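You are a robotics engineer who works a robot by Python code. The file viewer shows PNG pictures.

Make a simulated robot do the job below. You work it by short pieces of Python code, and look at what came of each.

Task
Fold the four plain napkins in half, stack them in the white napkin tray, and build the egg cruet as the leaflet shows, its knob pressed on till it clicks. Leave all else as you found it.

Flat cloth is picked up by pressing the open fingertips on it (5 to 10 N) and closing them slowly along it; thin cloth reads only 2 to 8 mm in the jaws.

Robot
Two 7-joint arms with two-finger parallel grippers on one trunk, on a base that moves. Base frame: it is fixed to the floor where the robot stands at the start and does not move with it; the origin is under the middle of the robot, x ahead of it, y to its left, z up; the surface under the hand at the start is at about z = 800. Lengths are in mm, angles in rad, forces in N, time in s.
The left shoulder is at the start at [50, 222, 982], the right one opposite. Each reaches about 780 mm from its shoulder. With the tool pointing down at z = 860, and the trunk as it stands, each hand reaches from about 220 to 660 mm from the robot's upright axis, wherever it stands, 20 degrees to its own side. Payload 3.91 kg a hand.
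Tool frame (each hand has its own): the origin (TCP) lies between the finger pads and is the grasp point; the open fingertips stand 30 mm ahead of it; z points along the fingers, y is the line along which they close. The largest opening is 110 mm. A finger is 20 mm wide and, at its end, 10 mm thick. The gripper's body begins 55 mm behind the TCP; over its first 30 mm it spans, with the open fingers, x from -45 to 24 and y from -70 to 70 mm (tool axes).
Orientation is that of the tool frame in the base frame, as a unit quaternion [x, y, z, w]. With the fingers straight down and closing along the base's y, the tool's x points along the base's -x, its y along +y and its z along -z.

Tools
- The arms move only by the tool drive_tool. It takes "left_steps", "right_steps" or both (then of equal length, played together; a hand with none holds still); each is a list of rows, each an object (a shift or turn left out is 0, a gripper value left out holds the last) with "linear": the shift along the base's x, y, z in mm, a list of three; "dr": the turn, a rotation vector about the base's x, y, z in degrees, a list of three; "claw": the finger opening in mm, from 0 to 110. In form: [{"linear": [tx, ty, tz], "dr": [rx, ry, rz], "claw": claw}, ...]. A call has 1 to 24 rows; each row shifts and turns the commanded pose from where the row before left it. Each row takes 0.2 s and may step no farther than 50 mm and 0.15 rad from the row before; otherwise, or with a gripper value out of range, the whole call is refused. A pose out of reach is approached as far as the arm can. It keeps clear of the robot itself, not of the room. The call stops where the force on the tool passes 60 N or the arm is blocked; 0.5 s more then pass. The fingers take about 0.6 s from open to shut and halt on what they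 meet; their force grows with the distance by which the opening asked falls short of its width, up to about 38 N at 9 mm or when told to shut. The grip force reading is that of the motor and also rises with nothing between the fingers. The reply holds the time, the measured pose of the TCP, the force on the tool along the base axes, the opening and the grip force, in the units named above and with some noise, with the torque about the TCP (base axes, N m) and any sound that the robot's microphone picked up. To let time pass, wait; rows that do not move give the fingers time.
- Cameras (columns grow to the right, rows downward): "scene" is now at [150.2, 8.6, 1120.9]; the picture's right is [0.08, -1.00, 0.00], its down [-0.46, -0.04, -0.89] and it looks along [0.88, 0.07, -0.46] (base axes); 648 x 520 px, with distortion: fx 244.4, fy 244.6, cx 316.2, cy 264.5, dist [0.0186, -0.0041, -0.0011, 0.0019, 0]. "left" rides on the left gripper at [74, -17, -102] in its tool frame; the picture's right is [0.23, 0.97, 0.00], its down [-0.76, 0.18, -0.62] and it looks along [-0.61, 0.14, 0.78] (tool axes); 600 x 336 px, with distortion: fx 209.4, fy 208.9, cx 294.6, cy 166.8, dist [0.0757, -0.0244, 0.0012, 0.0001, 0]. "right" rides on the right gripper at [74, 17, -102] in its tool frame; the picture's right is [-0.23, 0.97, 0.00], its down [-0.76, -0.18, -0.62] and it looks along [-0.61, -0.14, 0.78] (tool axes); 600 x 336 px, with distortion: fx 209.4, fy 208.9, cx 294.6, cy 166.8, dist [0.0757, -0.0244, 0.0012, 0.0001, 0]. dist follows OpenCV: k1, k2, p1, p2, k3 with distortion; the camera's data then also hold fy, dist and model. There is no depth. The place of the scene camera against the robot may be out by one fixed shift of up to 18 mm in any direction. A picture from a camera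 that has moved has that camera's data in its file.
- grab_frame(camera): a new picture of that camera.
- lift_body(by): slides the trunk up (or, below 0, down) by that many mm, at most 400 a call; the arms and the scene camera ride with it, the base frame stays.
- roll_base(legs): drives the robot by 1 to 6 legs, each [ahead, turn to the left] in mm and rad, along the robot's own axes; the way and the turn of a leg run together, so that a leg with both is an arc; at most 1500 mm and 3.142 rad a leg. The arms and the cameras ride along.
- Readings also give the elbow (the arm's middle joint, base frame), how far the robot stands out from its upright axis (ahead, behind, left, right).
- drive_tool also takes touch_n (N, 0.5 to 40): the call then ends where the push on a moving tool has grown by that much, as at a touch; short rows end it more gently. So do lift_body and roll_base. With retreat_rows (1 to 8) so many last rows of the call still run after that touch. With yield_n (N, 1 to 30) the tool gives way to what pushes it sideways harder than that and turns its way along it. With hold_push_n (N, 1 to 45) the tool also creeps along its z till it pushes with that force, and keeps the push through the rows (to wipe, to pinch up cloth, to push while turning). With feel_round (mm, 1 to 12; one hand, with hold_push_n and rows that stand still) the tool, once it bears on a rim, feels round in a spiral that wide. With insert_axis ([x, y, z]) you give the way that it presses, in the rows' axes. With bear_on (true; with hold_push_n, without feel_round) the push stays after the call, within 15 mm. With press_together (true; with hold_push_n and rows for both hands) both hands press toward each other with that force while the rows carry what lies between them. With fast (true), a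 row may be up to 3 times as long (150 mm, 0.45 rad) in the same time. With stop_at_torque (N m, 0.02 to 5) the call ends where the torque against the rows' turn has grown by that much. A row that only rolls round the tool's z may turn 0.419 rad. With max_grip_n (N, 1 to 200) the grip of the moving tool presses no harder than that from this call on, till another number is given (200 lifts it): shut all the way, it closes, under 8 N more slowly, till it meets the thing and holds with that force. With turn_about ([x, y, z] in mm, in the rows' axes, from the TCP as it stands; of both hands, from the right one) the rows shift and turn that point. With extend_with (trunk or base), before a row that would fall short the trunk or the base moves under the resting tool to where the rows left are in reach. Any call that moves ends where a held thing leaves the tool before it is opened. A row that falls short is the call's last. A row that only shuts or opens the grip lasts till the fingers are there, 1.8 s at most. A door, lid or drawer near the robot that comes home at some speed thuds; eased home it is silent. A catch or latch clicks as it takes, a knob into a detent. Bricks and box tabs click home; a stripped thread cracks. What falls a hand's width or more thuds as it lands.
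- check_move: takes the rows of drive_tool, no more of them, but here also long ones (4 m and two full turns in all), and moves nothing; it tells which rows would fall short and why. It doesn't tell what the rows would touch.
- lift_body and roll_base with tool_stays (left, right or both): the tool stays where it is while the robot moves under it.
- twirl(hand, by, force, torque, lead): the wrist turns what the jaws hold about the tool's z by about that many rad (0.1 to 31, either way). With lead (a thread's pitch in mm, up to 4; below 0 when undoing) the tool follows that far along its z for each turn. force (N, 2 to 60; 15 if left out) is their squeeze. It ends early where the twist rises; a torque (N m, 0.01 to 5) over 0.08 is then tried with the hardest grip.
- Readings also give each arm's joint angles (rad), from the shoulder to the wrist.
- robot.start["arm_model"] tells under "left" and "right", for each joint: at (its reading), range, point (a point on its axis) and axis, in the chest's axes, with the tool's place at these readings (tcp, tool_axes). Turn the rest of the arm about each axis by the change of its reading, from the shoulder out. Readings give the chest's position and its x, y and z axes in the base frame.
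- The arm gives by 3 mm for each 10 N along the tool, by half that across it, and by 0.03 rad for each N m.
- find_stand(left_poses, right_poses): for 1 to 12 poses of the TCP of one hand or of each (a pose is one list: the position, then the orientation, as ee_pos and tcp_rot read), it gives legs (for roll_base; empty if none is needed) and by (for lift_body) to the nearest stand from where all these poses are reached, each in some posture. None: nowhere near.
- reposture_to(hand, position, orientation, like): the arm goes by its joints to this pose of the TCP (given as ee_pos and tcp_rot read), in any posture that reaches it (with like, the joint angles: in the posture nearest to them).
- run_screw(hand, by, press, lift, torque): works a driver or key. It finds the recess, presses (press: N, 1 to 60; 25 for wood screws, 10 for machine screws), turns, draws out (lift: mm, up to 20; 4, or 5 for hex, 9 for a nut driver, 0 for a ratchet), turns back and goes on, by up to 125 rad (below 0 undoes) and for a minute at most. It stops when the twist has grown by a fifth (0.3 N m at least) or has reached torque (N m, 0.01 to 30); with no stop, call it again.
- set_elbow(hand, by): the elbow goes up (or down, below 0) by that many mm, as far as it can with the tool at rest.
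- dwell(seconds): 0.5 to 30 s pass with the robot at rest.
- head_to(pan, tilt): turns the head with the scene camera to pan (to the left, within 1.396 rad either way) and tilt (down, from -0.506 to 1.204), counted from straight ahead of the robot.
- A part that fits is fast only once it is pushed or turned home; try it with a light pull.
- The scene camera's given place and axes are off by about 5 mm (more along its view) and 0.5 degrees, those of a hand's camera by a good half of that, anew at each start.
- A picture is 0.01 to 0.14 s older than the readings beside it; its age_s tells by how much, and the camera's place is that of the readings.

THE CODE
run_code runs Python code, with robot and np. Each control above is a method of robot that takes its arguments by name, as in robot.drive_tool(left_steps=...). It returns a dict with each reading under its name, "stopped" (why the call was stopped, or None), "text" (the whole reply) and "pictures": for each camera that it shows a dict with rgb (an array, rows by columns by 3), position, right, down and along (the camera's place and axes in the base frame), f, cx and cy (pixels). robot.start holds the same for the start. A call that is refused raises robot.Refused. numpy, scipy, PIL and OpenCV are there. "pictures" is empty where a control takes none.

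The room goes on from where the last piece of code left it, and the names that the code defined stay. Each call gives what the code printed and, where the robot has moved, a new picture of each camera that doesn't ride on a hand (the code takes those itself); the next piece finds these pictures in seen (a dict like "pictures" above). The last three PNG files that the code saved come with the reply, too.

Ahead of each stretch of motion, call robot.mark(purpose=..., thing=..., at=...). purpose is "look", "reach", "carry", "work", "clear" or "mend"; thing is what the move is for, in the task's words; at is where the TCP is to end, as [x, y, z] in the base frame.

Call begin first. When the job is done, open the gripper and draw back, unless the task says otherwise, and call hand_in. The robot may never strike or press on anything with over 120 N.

Request:
begin()

```text
The code runs in /workdir/runs/start0.
time: 0.0
left_ee_pos: [365.5, 169.6, 1006.3]
left_tcp_rot: [0.0, 1.0, 0.001, 0.0]
left_ft_force: [0.0, 0.0, 0.0]
left_torque: [0.0, 0.0, 0.0]
left_opening: 110.0
left_grasp_force: 0.1
left_joint angles: [2.4, 0.74, -1.866, 1.847, -0.923, 1.695, -2.087]
left_elbow: [211.0, 409.0, 1149.0]
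right_ee_pos: [369.8, -161.2, 1068.9]
right_tcp_rot: [0.001, 1.0, 0.0, -0.001]
right_ft_force: [0.0, 0.0, 0.0]
right_torque: [0.0, 0.0, 0.0]
right_opening: 110.0
right_grasp_force: 0.0
right_joint angles: [2.63, 0.593, -2.056, 1.644, -0.73, 1.723, -2.243]
right_elbow: [184.0, -374.0, 1201.0]
trunk travel left (down, up): [-224.0, 259.0]
robot x, y, heading: [3.5, -1.2, -0.002]
stands out: [420.0, 290.0, 480.0, 450.0]
chest position: [-0.0, -0.0, 981.7]
chest axes: [[1.0, 0.0, 0.0], [0.0, 1.0, 0.0], [0.0, 0.0, 1.0]]
head pan, tilt: [0.077, 0.48]
at 0 s; pictures: scene
```

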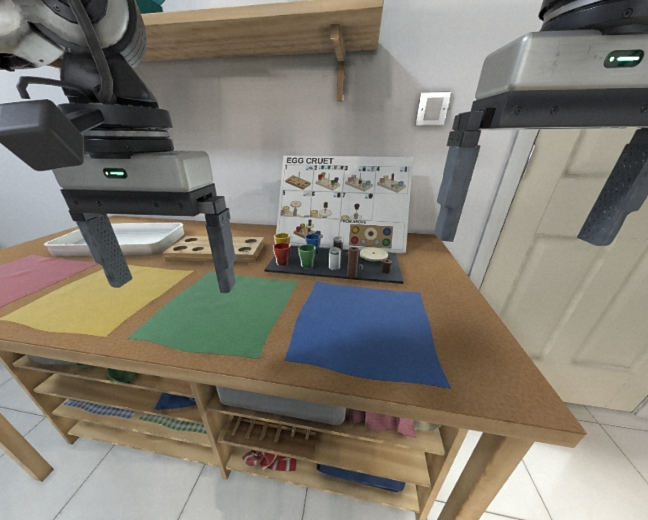

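```python
from PIL import Image
import cv2, json
print({k:(v if k not in('pictures','arm_model','text') else None) for k,v in robot.start.items()})
print(robot.start['arm_model'])
print(robot.start['pictures'].keys())
p=robot.start['pictures']['scene']
print({k:v for k,v in p.items() if k!='rgb'})
im=Image.fromarray(p['rgb'])
im.resize((1296,1040),Image.LANCZOS).save('s0.png')
im.crop((255,140,425,295)).resize((170*7,155*7),Image.BICUBIC).save('s0c.png')
print([m for m in dir(robot) if not m.startswith('_')])
```

```text
{'stopped': None, 'text': None, 'time': 0.0, 'left_ee_pos': [365.5, 169.6, 1006.3], 'left_tcp_rot': [0.0, 1.0, 0.001, 0.0], 'left_ft_force': [0.0, 0.0, 0.0], 'left_torque': [0.0, 0.0, 0.0], 'left_opening': 110.0, 'left_grasp_force': 0.1, 'left_joint angles': [2.4, 0.74, -1.866, 1.847, -0.923, 1.695, -2.087], 'left_elbow': [211.0, 409.0, 1149.0], 'right_ee_pos': [369.8, -161.2, 1068.9], 'right_tcp_rot': [0.001, 1.0, 0.0, -0.001], 'right_ft_force': [0.0, 0.0, 0.0], 'right_torque': [0.0, 0.0, 0.0], 'right_opening': 110.0, 'right_grasp_force': 0.0, 'right_joint angles': [2.63, 0.593, -2.056, 1.644, -0.73, 1.723, -2.243], 'right_elbow': [184.0, -374.0, 1201.0], 'trunk travel left (down, up)': [-224.0, 259.0], 'robot x, y, heading': [3.5, -1.2, -0.002], 'stands out': [420.0, 290.0, 480.0, 450.0], 'chest position': [-0.0, -0.0, 981.7], 'chest axes': [[1.0, 0.0, 0.0], [0.0, 1.0, 0.0], [0.0, 0.0, 1.0]], 'head pan, tilt': [0.077, 0.48], 'pictures': None, 'arm_model': None}
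{'left': {'at': [2.40053, 0.74019, -1.86523, 1.84673, -0.92293, 1.69402, -2.08741], 'range': [[-1.15192, 2.96706], [-0.40143, 2.56563], [-2.56563, 2.56563], [0.03491, 2.51327], [-2.86234, 2.86234], [-2.00713, 2.00713], [-3.00197, 3.00197]], 'point': [[50.0, 157.8, 0.0], [50.0, 222.2, 0.0], [94.5, 282.5, 48.6], [211.3, 408.8, 167.7], [269.6, 338.3, 190.9], [365.4, 169.2, 214.6], [365.4, 169.3, 159.6]], 'axis': [[0.0, -1.0, 0.0], [-0.7377, 0.0, 0.6751], [-0.4985, -0.6744, -0.5447], [0.5738, 0.2142, -0.7904], [-0.4893, 0.8636, -0.1211], [0.8699, 0.4931, 0.0017], [-0.0006, -0.0023, 1.0]], 'slides': [False, False, False, False, False, False, False], 'tcp': [365.5, 169.6, 24.6], 'tool_axes': [[-1.0, 0.0009, -0.0006], [0.0009, 1.0, 0.0023], [0.0006, 0.0023, -1.0]]}, 'right': {'at': [2.63073, 0.59271, -2.0553, 1.6448, -0.7292, 1.72247, -2.24205], 'range': [[-1.15192, 2.96706], [-0.40143, 2.56563], [-2.56563, 2.56563], [0.03491, 2.51327], [-2.86234, 2.86234], [-2.00713, 2.00713], [-3.00197, 3.00197]], 'point': [[50.0, -157.8, 0.0], [50.0, -222.2, 0.0], [86.2, -272.1, 64.6], [183.6, -373.8, 219.4], [249.5, -312.6, 247.9], [370.1, -161.1, 277.2], [370.1, -161.2, 222.2]], 'axis': [[0.0, -1.0, 0.0], [0.8723, 0.0, -0.4889], [0.4055, -0.5586, 0.7236], [-0.6448, 0.3863, 0.6596], [0.6162, 0.7733, 0.1495], [-0.7822, 0.6231, 0.001], [-0.0018, -0.0006, -1.0]], 'slides': [False, False, False, False, False, False, False], 'tcp': [369.8, -161.2, 87.2], 'tool_axes': [[-1.0, 0.0015, 0.0018], [0.0015, 1.0, -0.0006], [-0.0018, -0.0006, -1.0]]}}
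dict_keys(['scene', 'right', 'left'])
{'position': array([ 150.2,    8.6, 1120.9]), 'right': array([ 0.0774, -0.997 ,  0.    ]), 'down': array([-0.4601, -0.0357, -0.8872]), 'along': array([ 0.8845,  0.0687, -0.4614]), 'f': 244.4, 'cx': 316.2, 'cy': 264.5, 'fy': 244.6, 'dist': array([ 0.0186, -0.0041, -0.0011,  0.0019,  0.    ]), 'model': 'radial', 'age_s': 0.05}
['Refused', 'start']
at 0 s; pictures: s0.png, s0c.png
```

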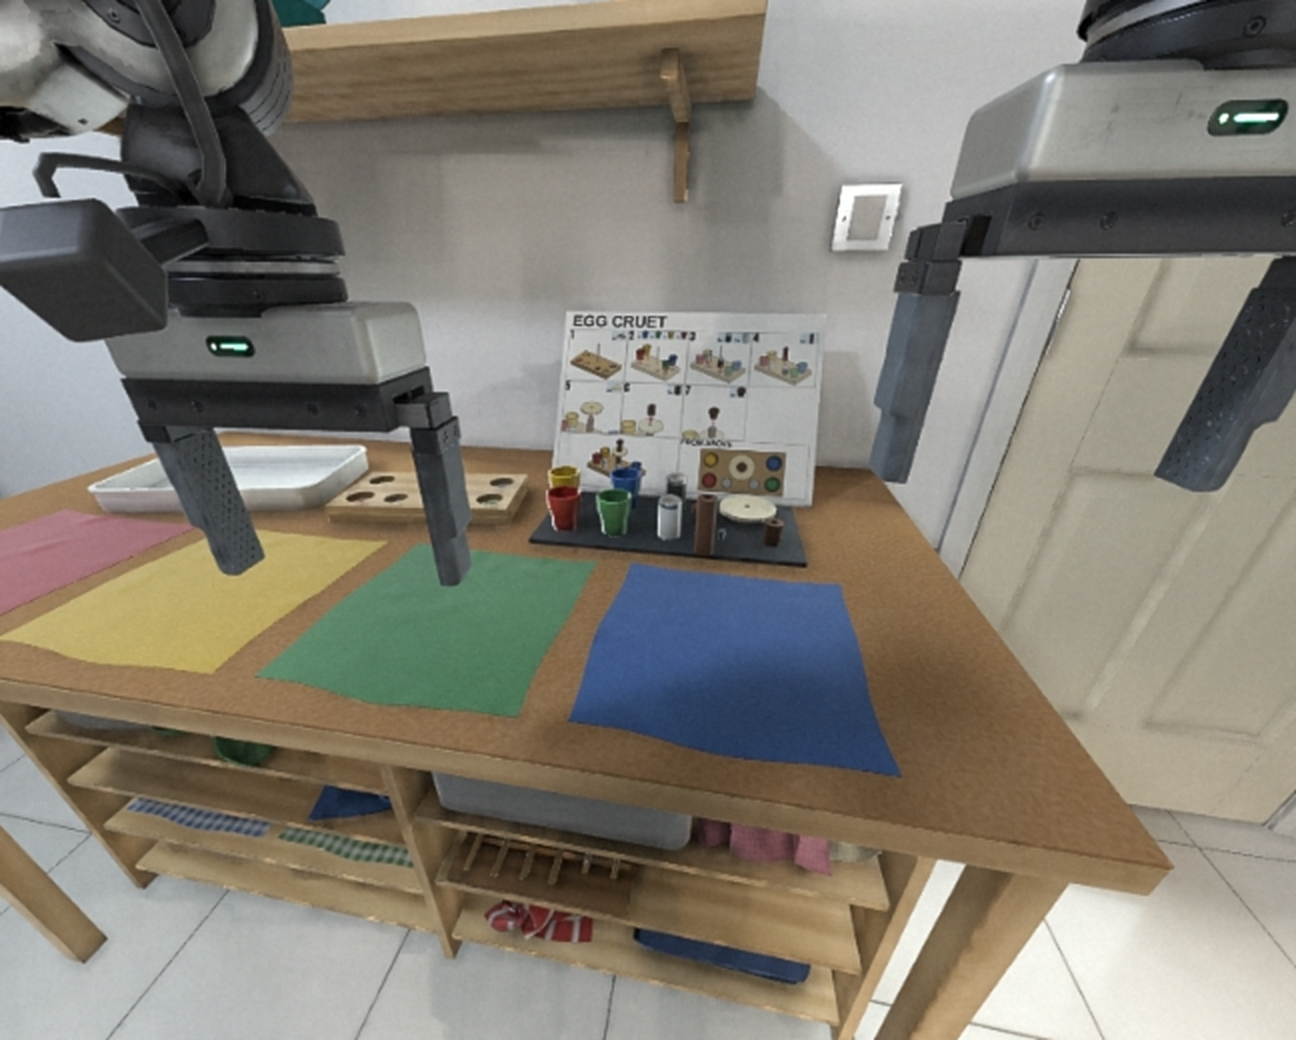

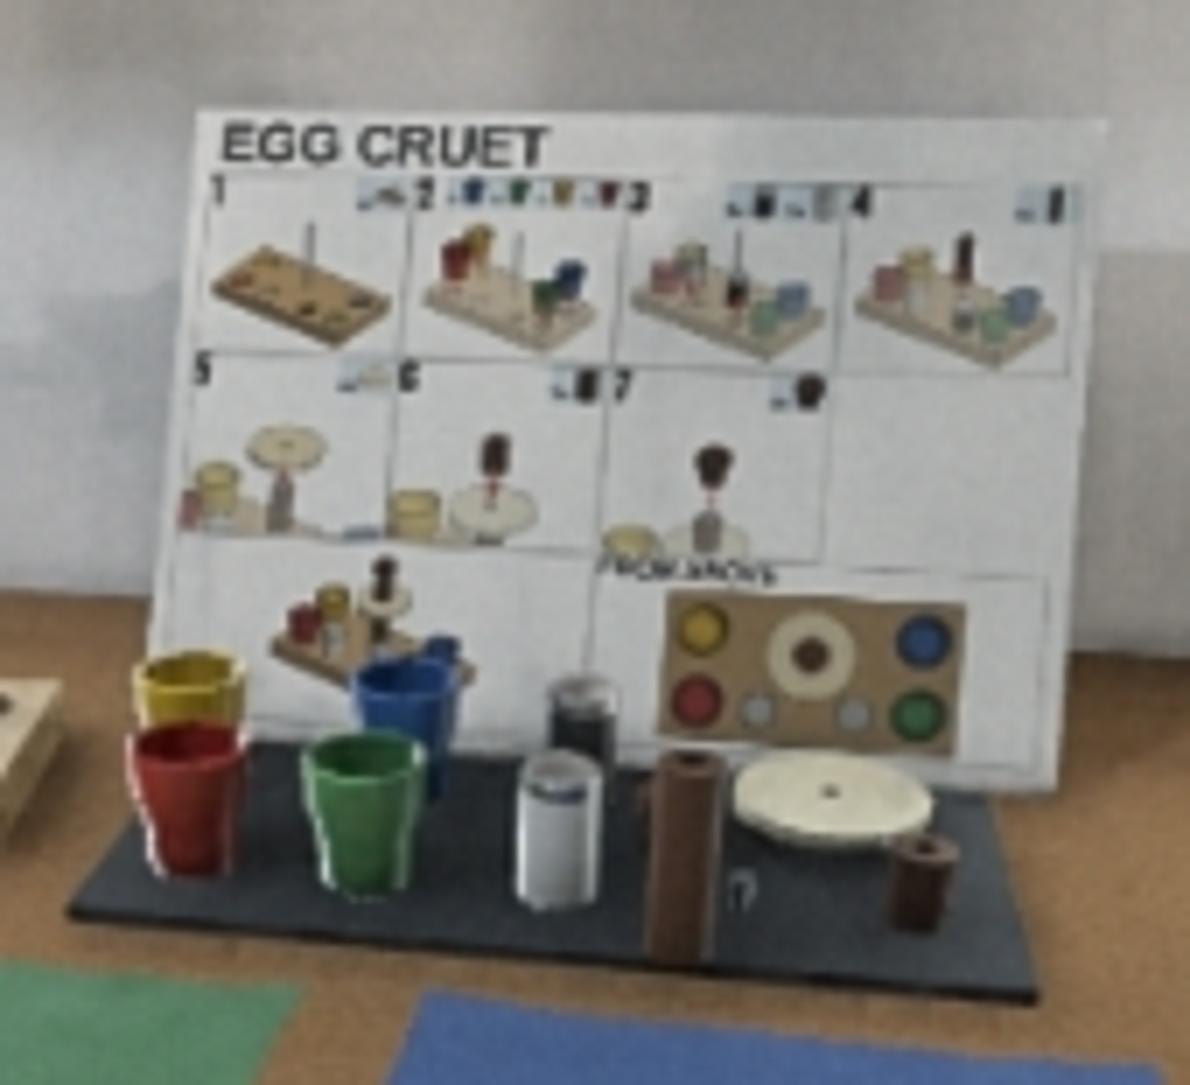

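```python
from scipy.spatial.transform import Rotation as Rot
def Kd(p):
    K=np.array([[p['f'],0,p['cx']],[0,p.get('fy',p['f']),p['cy']],[0,0,1.]]); return K,np.array(p.get('dist',np.zeros(5)),float)
def Rc(p): return np.array([p['right'],p['down'],p['along']]).T
def ray(p,uv):
    K,d=Kd(p); x=cv2.undistortPointsIter(np.array(uv,float).reshape(-1,1,2),K,d,None,None,(3,100,1e-9)).reshape(-1,2)
    v=np.c_[x,np.ones(len(x))]@Rc(p).T
    return v/np.linalg.norm(v,axis=1,keepdims=True)
def hit(p,uv,z):
    v=ray(p,uv); o=np.array(p['position'],float)
    r=o+v*((z-o[2])/v[:,2])[:,None]
    return r[0] if np.ndim(uv)==1 else r
def proj(p,P):
    K,d=Kd(p); Q=(np.array(P,float).reshape(-1,3)-p['position'])@Rc(p)
    r=cv2.projectPoints(Q,np.zeros(3),np.zeros(3),K,d)[0].reshape(-1,2)
    return r[0] if np.ndim(P)==1 else r
def tri(obs):
    A=np.zeros((3,3));b=np.zeros(3)
    for p,uv in obs:
        v=ray(p,uv)[0];M=np.eye(3)-np.outer(v,v);A+=M;b+=M@p['position']
    X=np.linalg.solve(A,b)
    return X,[np.round(proj(p,X)-np.array(uv),1) for p,uv in obs]
def show(p,name,box=None,s=2,grid=0):
    rgb=p['rgb'] if isinstance(p,dict) else p
    im=Image.fromarray(np.asarray(rgb).astype(np.uint8))
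    if box is None: box=(0,0,im.size[0],im.size[1])
    im=im.crop(box); im=im.resize((int(im.size[0]*s),int(im.size[1]*s)),Image.BICUBIC)
    if grid:
        from PIL import ImageDraw
        d=ImageDraw.Draw(im)
        for u in range((box[0]//grid+1)*grid,box[2],grid):
            x=(u+.5-box[0])*s; d.line([(x,0),(x,8)],fill=(255,0,255)); d.text((x+2,8),str(u),fill=(255,0,255))
            for v in range((box[1]//grid+1)*grid,box[3],grid):
                y=(v+.5-box[1])*s; d.line([(x-2,y),(x+2,y)],fill=(255,0,255)); d.line([(x,y-2),(x,y+2)],fill=(255,0,255))
        for v in range((box[1]//grid+1)*grid,box[3],grid):
            y=(v+.5-box[1])*s; d.text((2,y-5),str(v),fill=(255,0,255))
    im.save(name)
def grab(c,n=1):
    ps=[robot.grab_frame(camera=c)['pictures'][c] for i in range(n)]
    p=dict(ps[-1]); 
    if n>1: p['rgb']=np.mean([q['rgb'].astype(float) for q in ps],0).round().astype(np.uint8)
    return p
def ortho(p,name,x0,x1,y0,y1,z,s=2,grid=50):
    # top view: up = +x, left = +y
    xs=np.arange(x1,x0,-1/s); ys=np.arange(y1,y0,-1/s)
    X,Y=np.meshgrid(xs,ys,indexing='ij')
    P=np.c_[X.ravel(),Y.ravel(),np.full(X.size,z)]
    Q=(P-p['position'])@Rc(p); K,d=Kd(p)
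    x=Q[:,0]/Q[:,2];y=Q[:,1]/Q[:,2];r2=x*x+y*y
    k=1+d[0]*r2+d[1]*r2*r2+d[4]*r2**3
    u=K[0,0]*(x*k+2*d[2]*x*y+d[3]*(r2+2*x*x))+K[0,2]; v=K[1,1]*(y*k+d[2]*(r2+2*y*y)+2*d[3]*x*y)+K[1,2]
    bad=(Q[:,2]<=1)|(r2>3.3); u[bad]=-10
    im=cv2.remap(np.asarray(p['rgb']),u.reshape(X.shape).astype('f4'),v.reshape(X.shape).astype('f4'),cv2.INTER_CUBIC)
    raw=im.copy()
    if grid:
        for gx in np.arange(np.ceil(x0/grid)*grid,x1,grid):
            r=int((x1-gx)*s); cv2.putText(im,str(int(gx)),(2,r+4),0,.4,(255,0,255),1)
            for gy in np.arange(np.ceil(y0/grid)*grid,y1,grid):
                c=int((y1-gy)*s); cv2.drawMarker(im,(c,r),(255,0,255),0,6,1)
        for gy in np.arange(np.ceil(y0/grid)*grid,y1,grid):
            cv2.putText(im,str(int(gy)),(int((y1-gy)*s)-12,12),0,.4,(255,0,255),1)
    if name: Image.fromarray(im).save(name)
    return raw
S0=grab('scene',6); L0=grab('left',4); R0=grab('right',4)
Image.fromarray(np.vstack([L0['rgb'],R0['rgb']])).resize((1200,1344),Image.BICUBIC).save('h0.png')
show(S0,'s0c.png',(270,150,420,260),9)
ortho(S0,'o0.png',200,1100,-500,1200,800,s=0.9,grid=100)
print(L0['position'],L0['along'],L0['right'],R0['position'],R0['along'])
```

```text
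[ 291.1  152.  1109.7] [ 0.6056  0.1435 -0.7828] [-0.2282  0.9736  0.0019] [ 296.4 -144.3 1170.9] [ 0.604  -0.1423 -0.7842]
at 0 s; pictures: h0.png, s0c.png, o0.png
```

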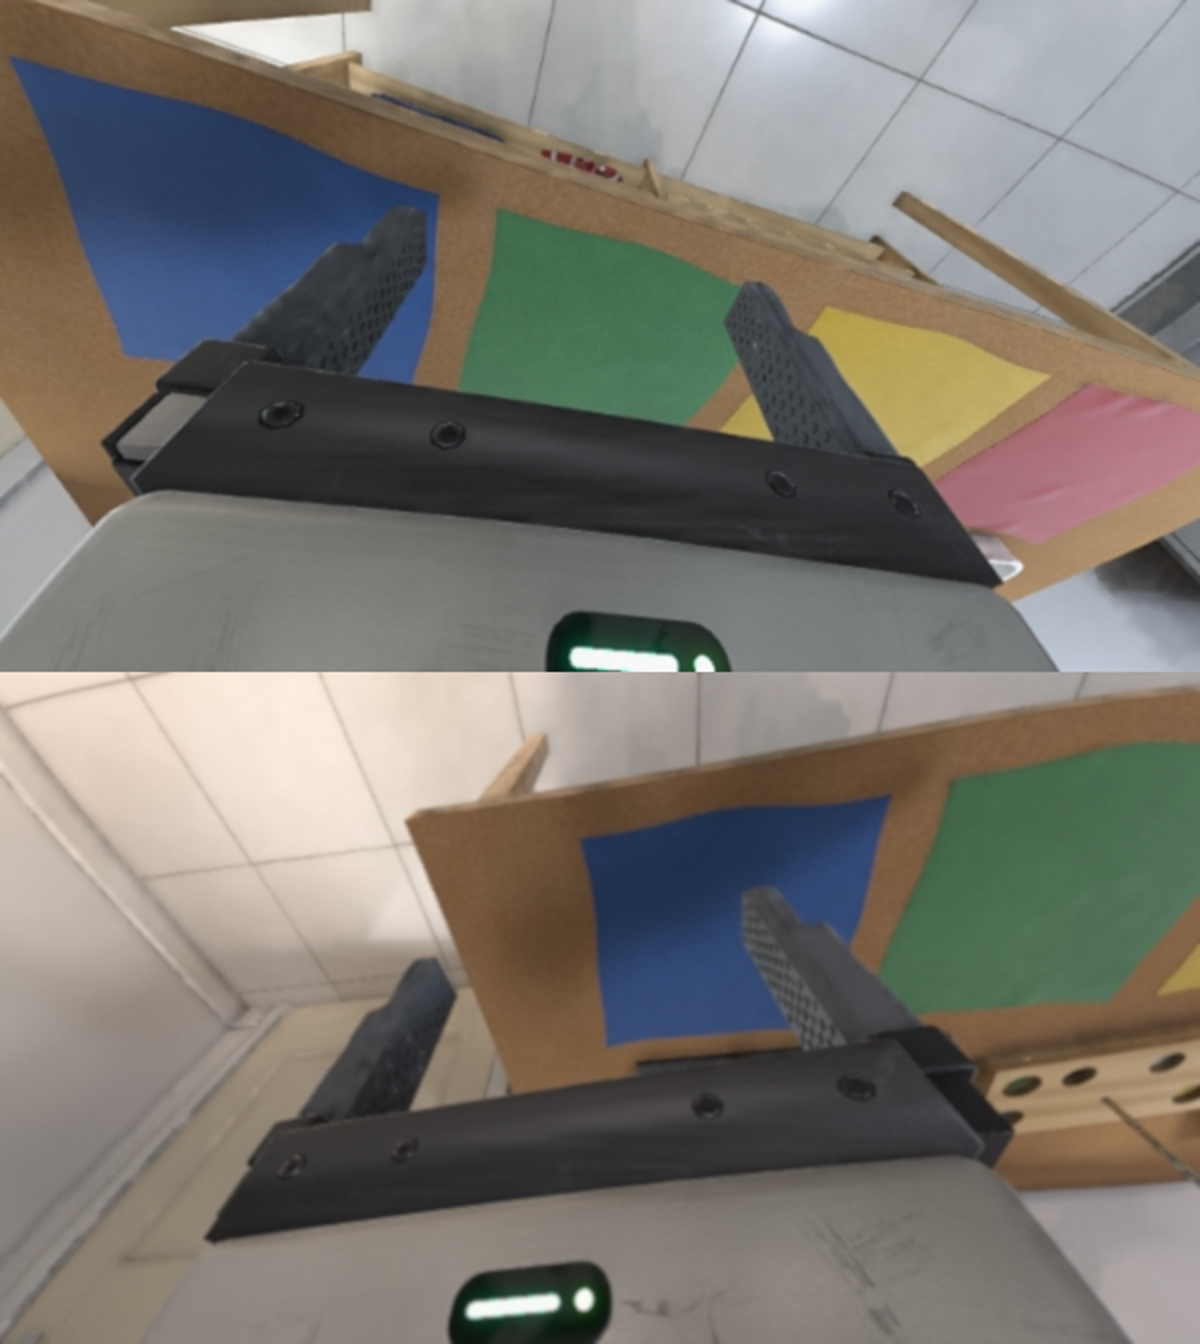

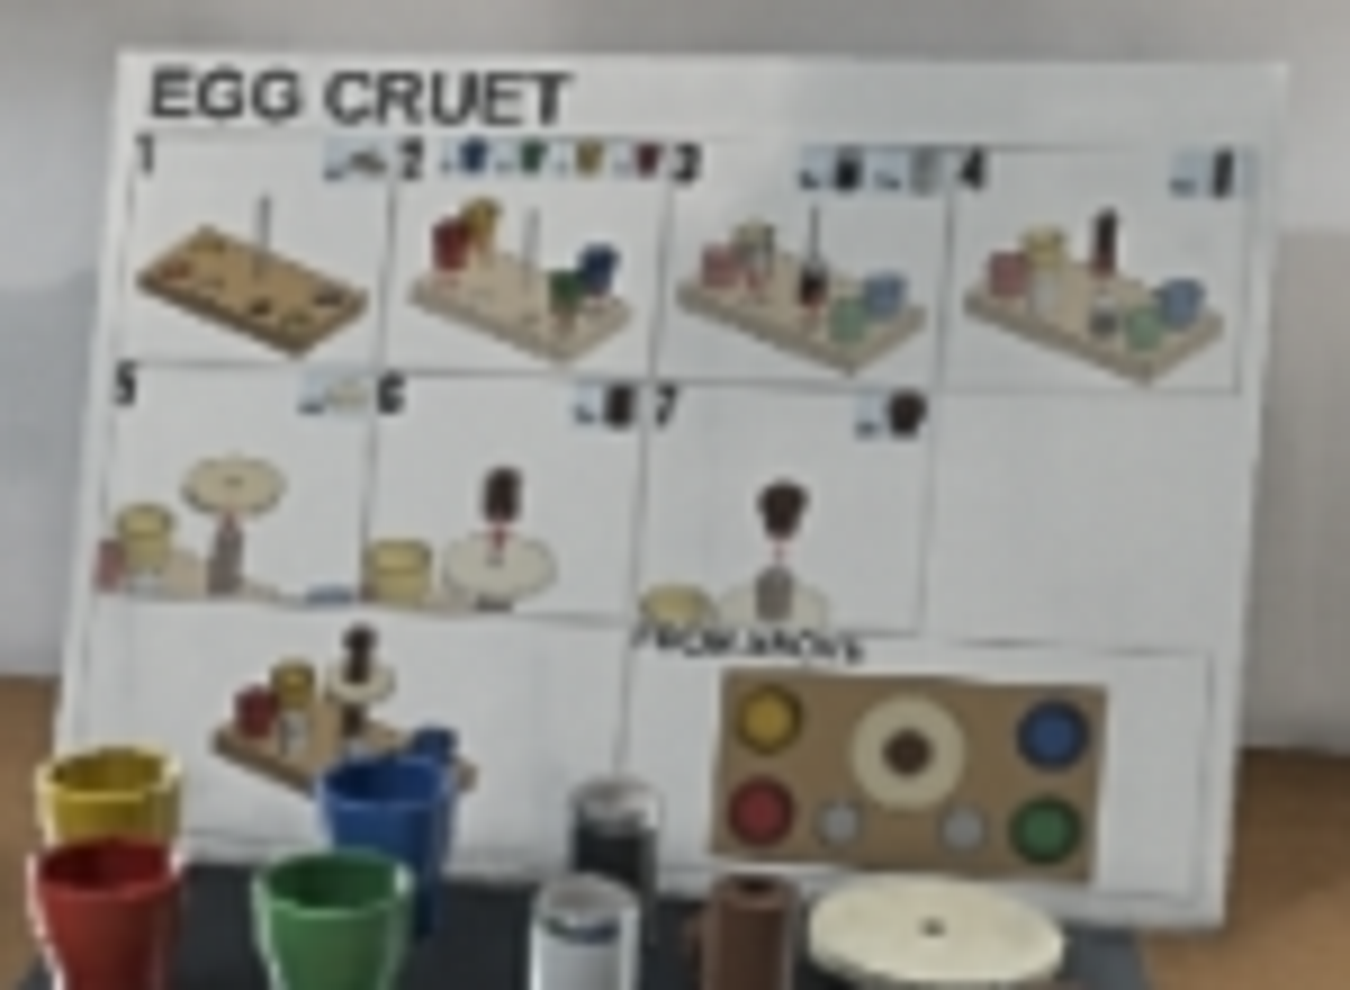

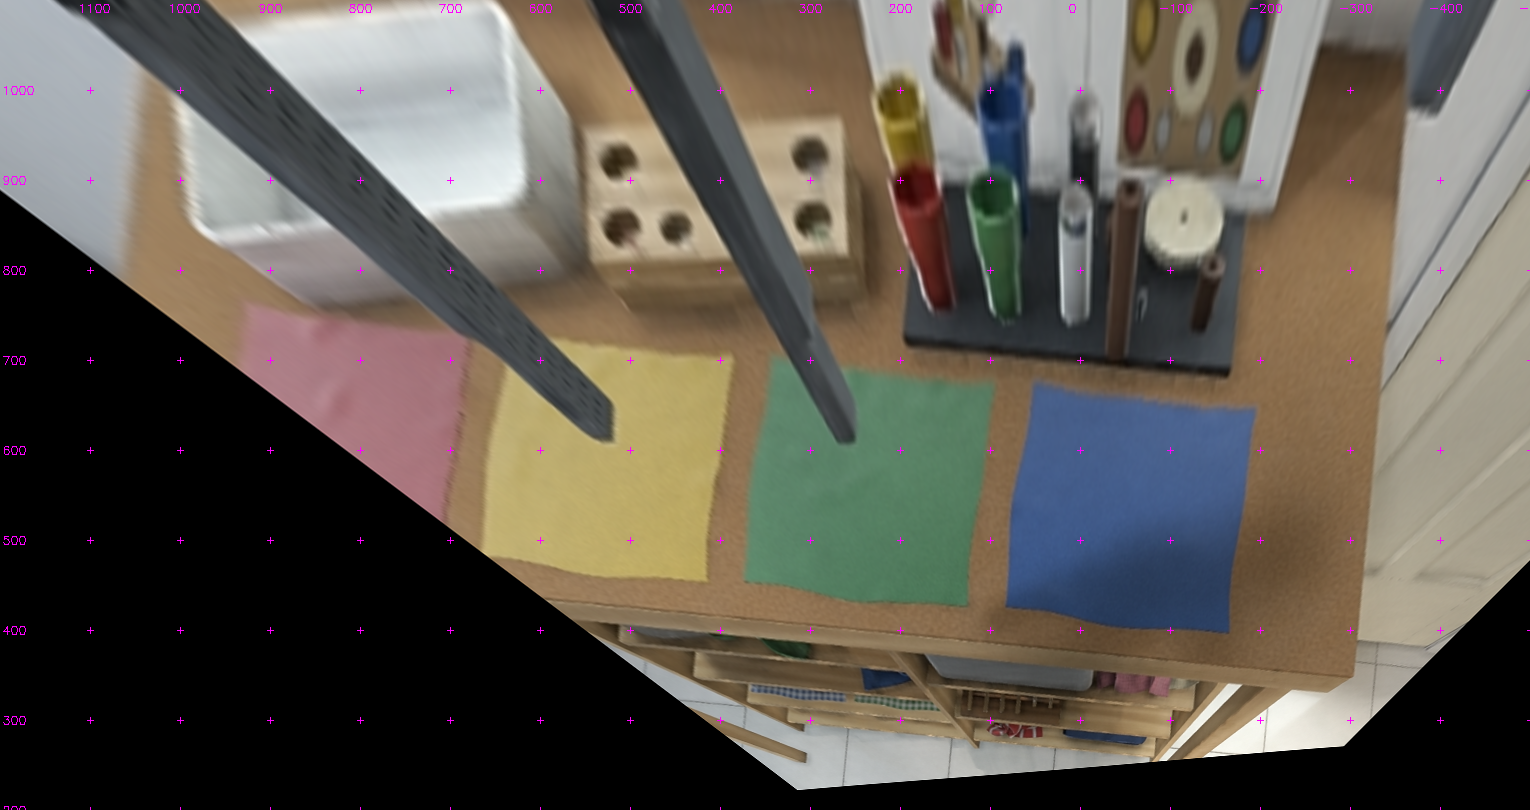

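```python
robot.mark(purpose="look",thing="napkins, tray and table",at=[365.5,169.6,1006.3])
r=robot.head_to(pan=0.7,tilt=0.85)
print(r['text'])
S1=grab('scene',6)
show(S1,'s1.png',s=2)
ortho(S1,'o1.png',100,1100,-400,1300,800,s=0.9,grid=100)
ortho(S1,'o1f.png',-200,1100,-500,1500,0,s=0.7,grid=100)
```

```text
time: 1.4
left_ee_pos: [365.5, 169.6, 1006.3]
left_tcp_rot: [0.001, 1.0, 0.001, 0.0]
left_ft_force: [0.0, 0.0, 0.0]
left_torque: [0.0, -0.01, 0.0]
left_opening: 110.0
left_grasp_force: 0.0
left_joint angles: [2.4, 0.74, -1.866, 1.847, -0.923, 1.695, -2.087]
left_elbow: [211.0, 409.0, 1149.0]
right_ee_pos: [369.8, -161.3, 1068.9]
right_tcp_rot: [0.001, 1.0, 0.0, -0.001]
right_ft_force: [0.0, 0.1, 0.0]
right_torque: [-0.01, -0.01, 0.0]
right_opening: 110.0
right_grasp_force: 0.1
right_joint angles: [2.63, 0.593, -2.056, 1.644, -0.73, 1.723, -2.243]
right_elbow: [184.0, -374.0, 1201.0]
trunk travel left (down, up): [-224.0, 259.0]
robot x, y, heading: [3.5, -1.2, -0.002]
stands out: [420.0, 290.0, 480.0, 450.0]
chest position: [-0.0, -0.0, 981.7]
chest axes: [[1.0, 0.0, 0.0], [0.0, 1.0, 0.0], [0.0, 0.0, 1.0]]
head pan, tilt: [0.7, 0.848]
at 1 s; pictures: scene, s1.png, o1.png, o1f.png
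```

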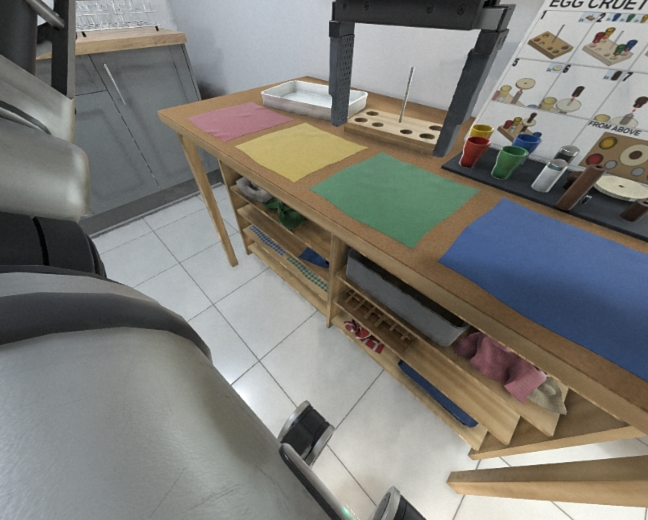

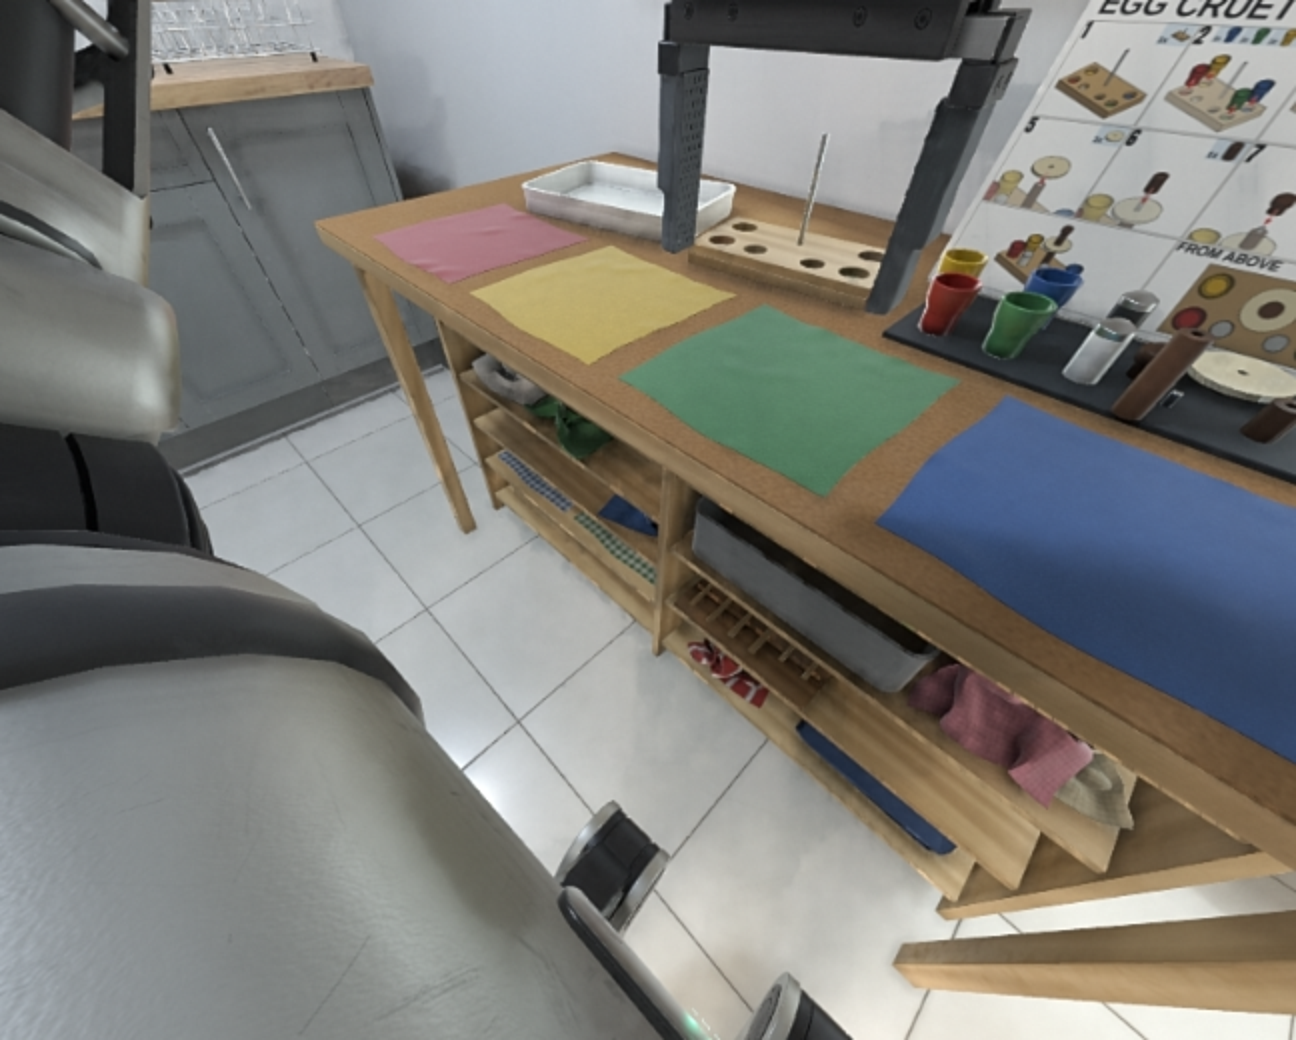

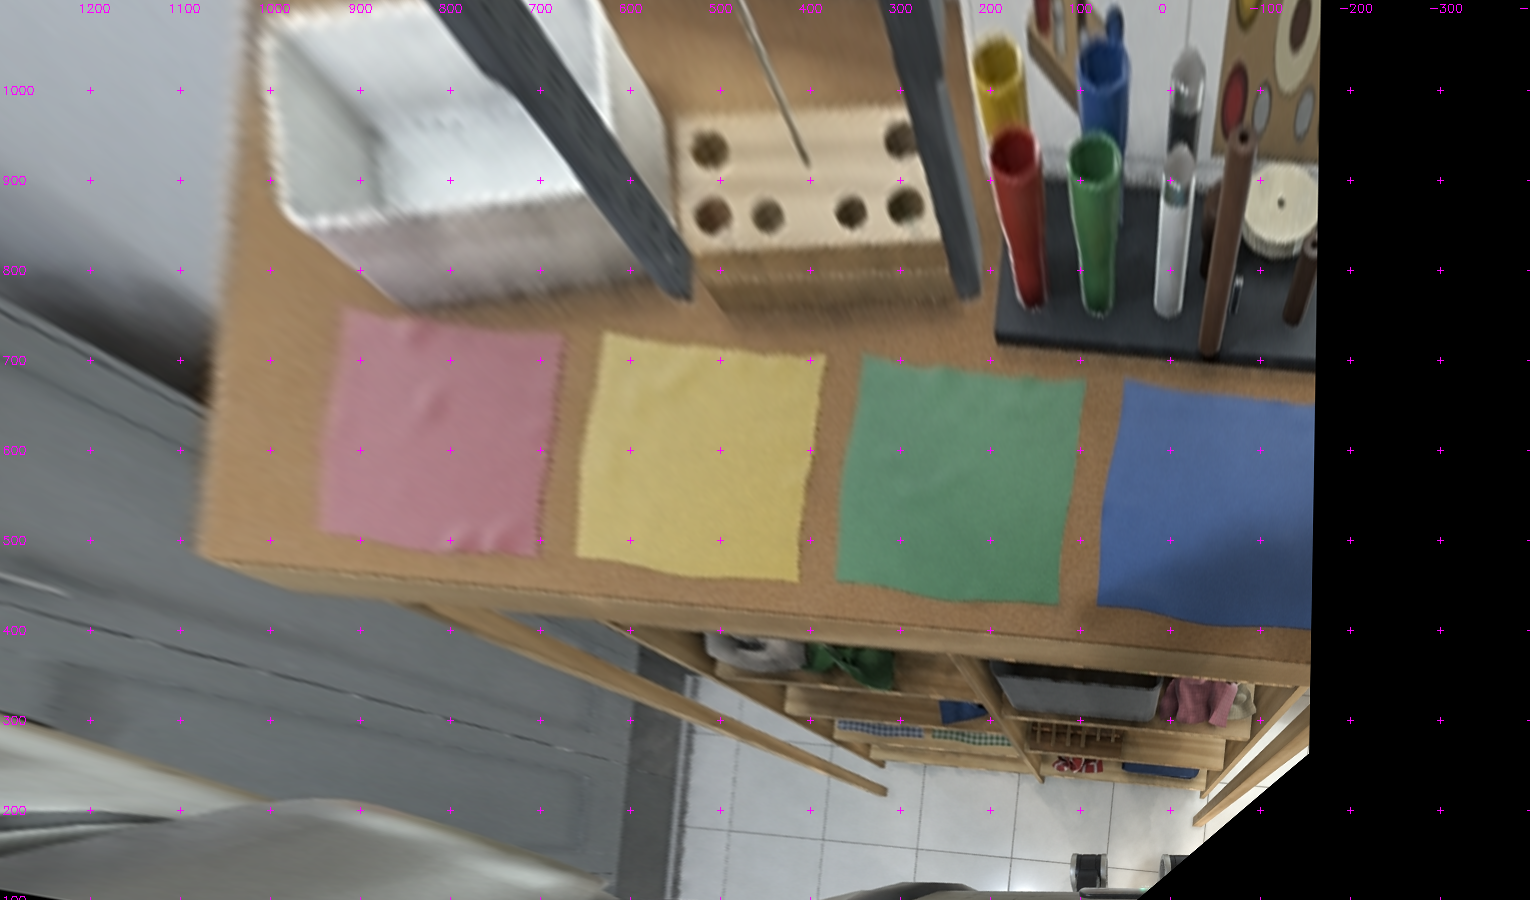

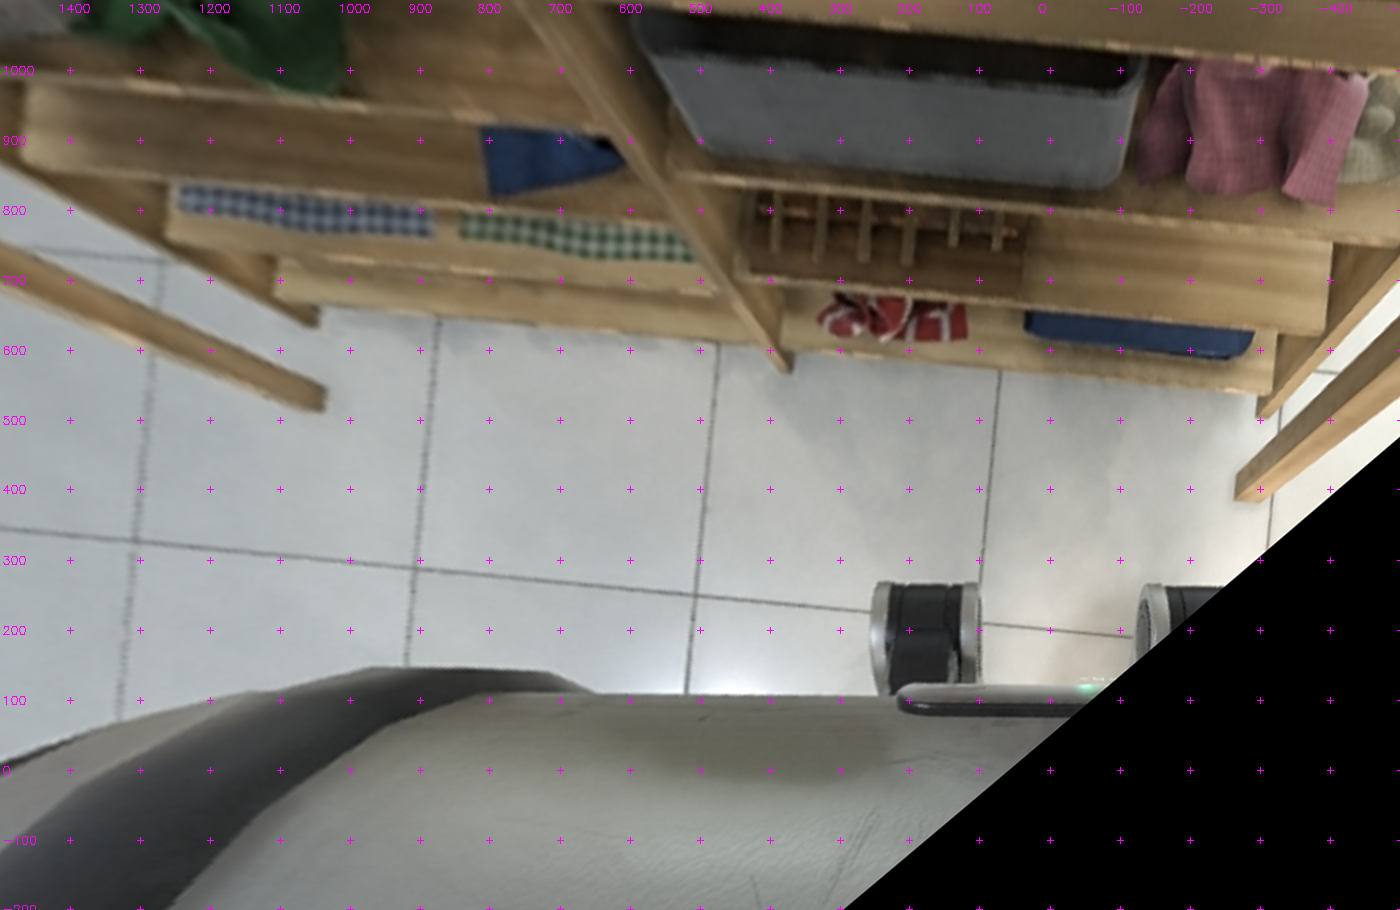

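```python
show(S1,'a.png',(240,55,480,175),6,grid=10)
def mask(rgb,col):
    h=cv2.cvtColor(rgb,cv2.COLOR_RGB2HSV).astype(int); H,S,V=h[...,0],h[...,1],h[...,2]
    if col=='blue': m=(H>98)&(H<125)&(S>80)
    if col=='green': m=(H>45)&(H<90)&(S>55)
    if col=='yellow': m=(H>20)&(H<35)&(S>80)
    if col=='pink': m=((H>155)|(H<3))&(S>50)
    m=cv2.morphologyEx(m.astype('u1'),cv2.MORPH_OPEN,np.ones((3,3)))
    return m
def outline(p,col,c,z=800,half=190,s=2):
    x0,x1,y0,y1=c[0]-half,c[0]+half,c[1]-half,c[1]+half
    im=ortho(p,None,x0,x1,y0,y1,z,s=s,grid=0); m=mask(im,col)
    cs,_=cv2.findContours(m,cv2.RETR_EXTERNAL,cv2.CHAIN_APPROX_NONE)
    k=max(cs,key=cv2.contourArea)[:,0,:]
    return np.c_[x1-k[:,1]/s,y1-k[:,0]/s],im
def corners(o,th=-0.097):
    a=np.array([np.cos(th),np.sin(th)]);b=np.array([-np.sin(th),np.cos(th)])
    return np.array([o[np.argmax(o@(i*a+j*b))] for i,j in[(-1,1),(-1,-1),(1,-1),(1,1)]])  # nearL, nearR, farR, farL
np.set_printoptions(precision=2,suppress=True,linewidth=160)
CN={'blue':(540,-55),'green':(565,230),'yellow':(590,525),'pink':(620,810)}
ims=[]
for nm,p in [('S0',S0),('S1',S1),('L0',L0),('R0',R0)]:
    row=[]
    for col in CN:
        try:
            o,im=outline(p,col,CN[col]); print(nm,col,corners(o).round(1).tolist())
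        except Exception as e: im=np.zeros((760,760,3),'u1')
        row.append(im)
    ims.append(np.hstack(row[::-1]))
Image.fromarray(np.vstack(ims)).resize((1400,1400)).save('b.png')
print(S1['position'],S0['position'])
```

```text
S0 blue [[427.5, 81.0], [399.0, -163.0], [641.0, -191.5], [670.5, 49.0]]
S0 green [[455.0, 370.0], [428.0, 127.5], [672.0, 98.5], [696.0, 337.0]]
S0 yellow [[487.0, 666.0], [454.5, 415.5], [702.5, 390.0], [692.0, 638.0]]
S0 pink [[687.0, 932.0], [521.5, 709.5], [724.5, 684.0], [757.5, 919.5]]
S1 blue [[430.0, 80.0], [402.5, -156.5], [648.0, -161.0], [674.0, 48.0]]
S1 green [[459.0, 367.0], [430.0, 127.0], [672.0, 98.0], [698.0, 334.5]]
S1 yellow [[487.0, 658.0], [456.0, 414.0], [703.0, 386.5], [728.0, 628.0]]
S1 pink [[516.0, 939.5], [488.0, 708.5], [721.0, 680.5], [750.0, 908.5]]
L0 blue [[429.0, 69.0], [403.0, -176.0], [648.5, -204.0], [637.0, 42.0]]
L0 green [[453.0, 324.0], [428.5, 114.5], [633.0, 94.5], [637.5, 336.0]]
L0 yellow [[481.5, 655.0], [452.5, 405.0], [484.5, 405.0], [639.0, 641.0]]
L0 pink [[555.5, 948.0], [480.5, 702.5], [668.5, 681.0], [755.5, 919.0]]
R0 blue [[431.0, 64.0], [405.0, -176.0], [644.0, -202.0], [662.0, 4.5]]
R0 green [[444.5, 279.5], [430.0, 110.5], [665.0, 130.0], [696.0, 320.0]]
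R0 yellow [[643.5, 378.5], [642.0, 375.5], [694.5, 370.5], [694.5, 404.0]]
[ 110.7   59.7 1083.1] [ 150.2    8.6 1120.9]
at 1 s; pictures: a.png, b.png
```

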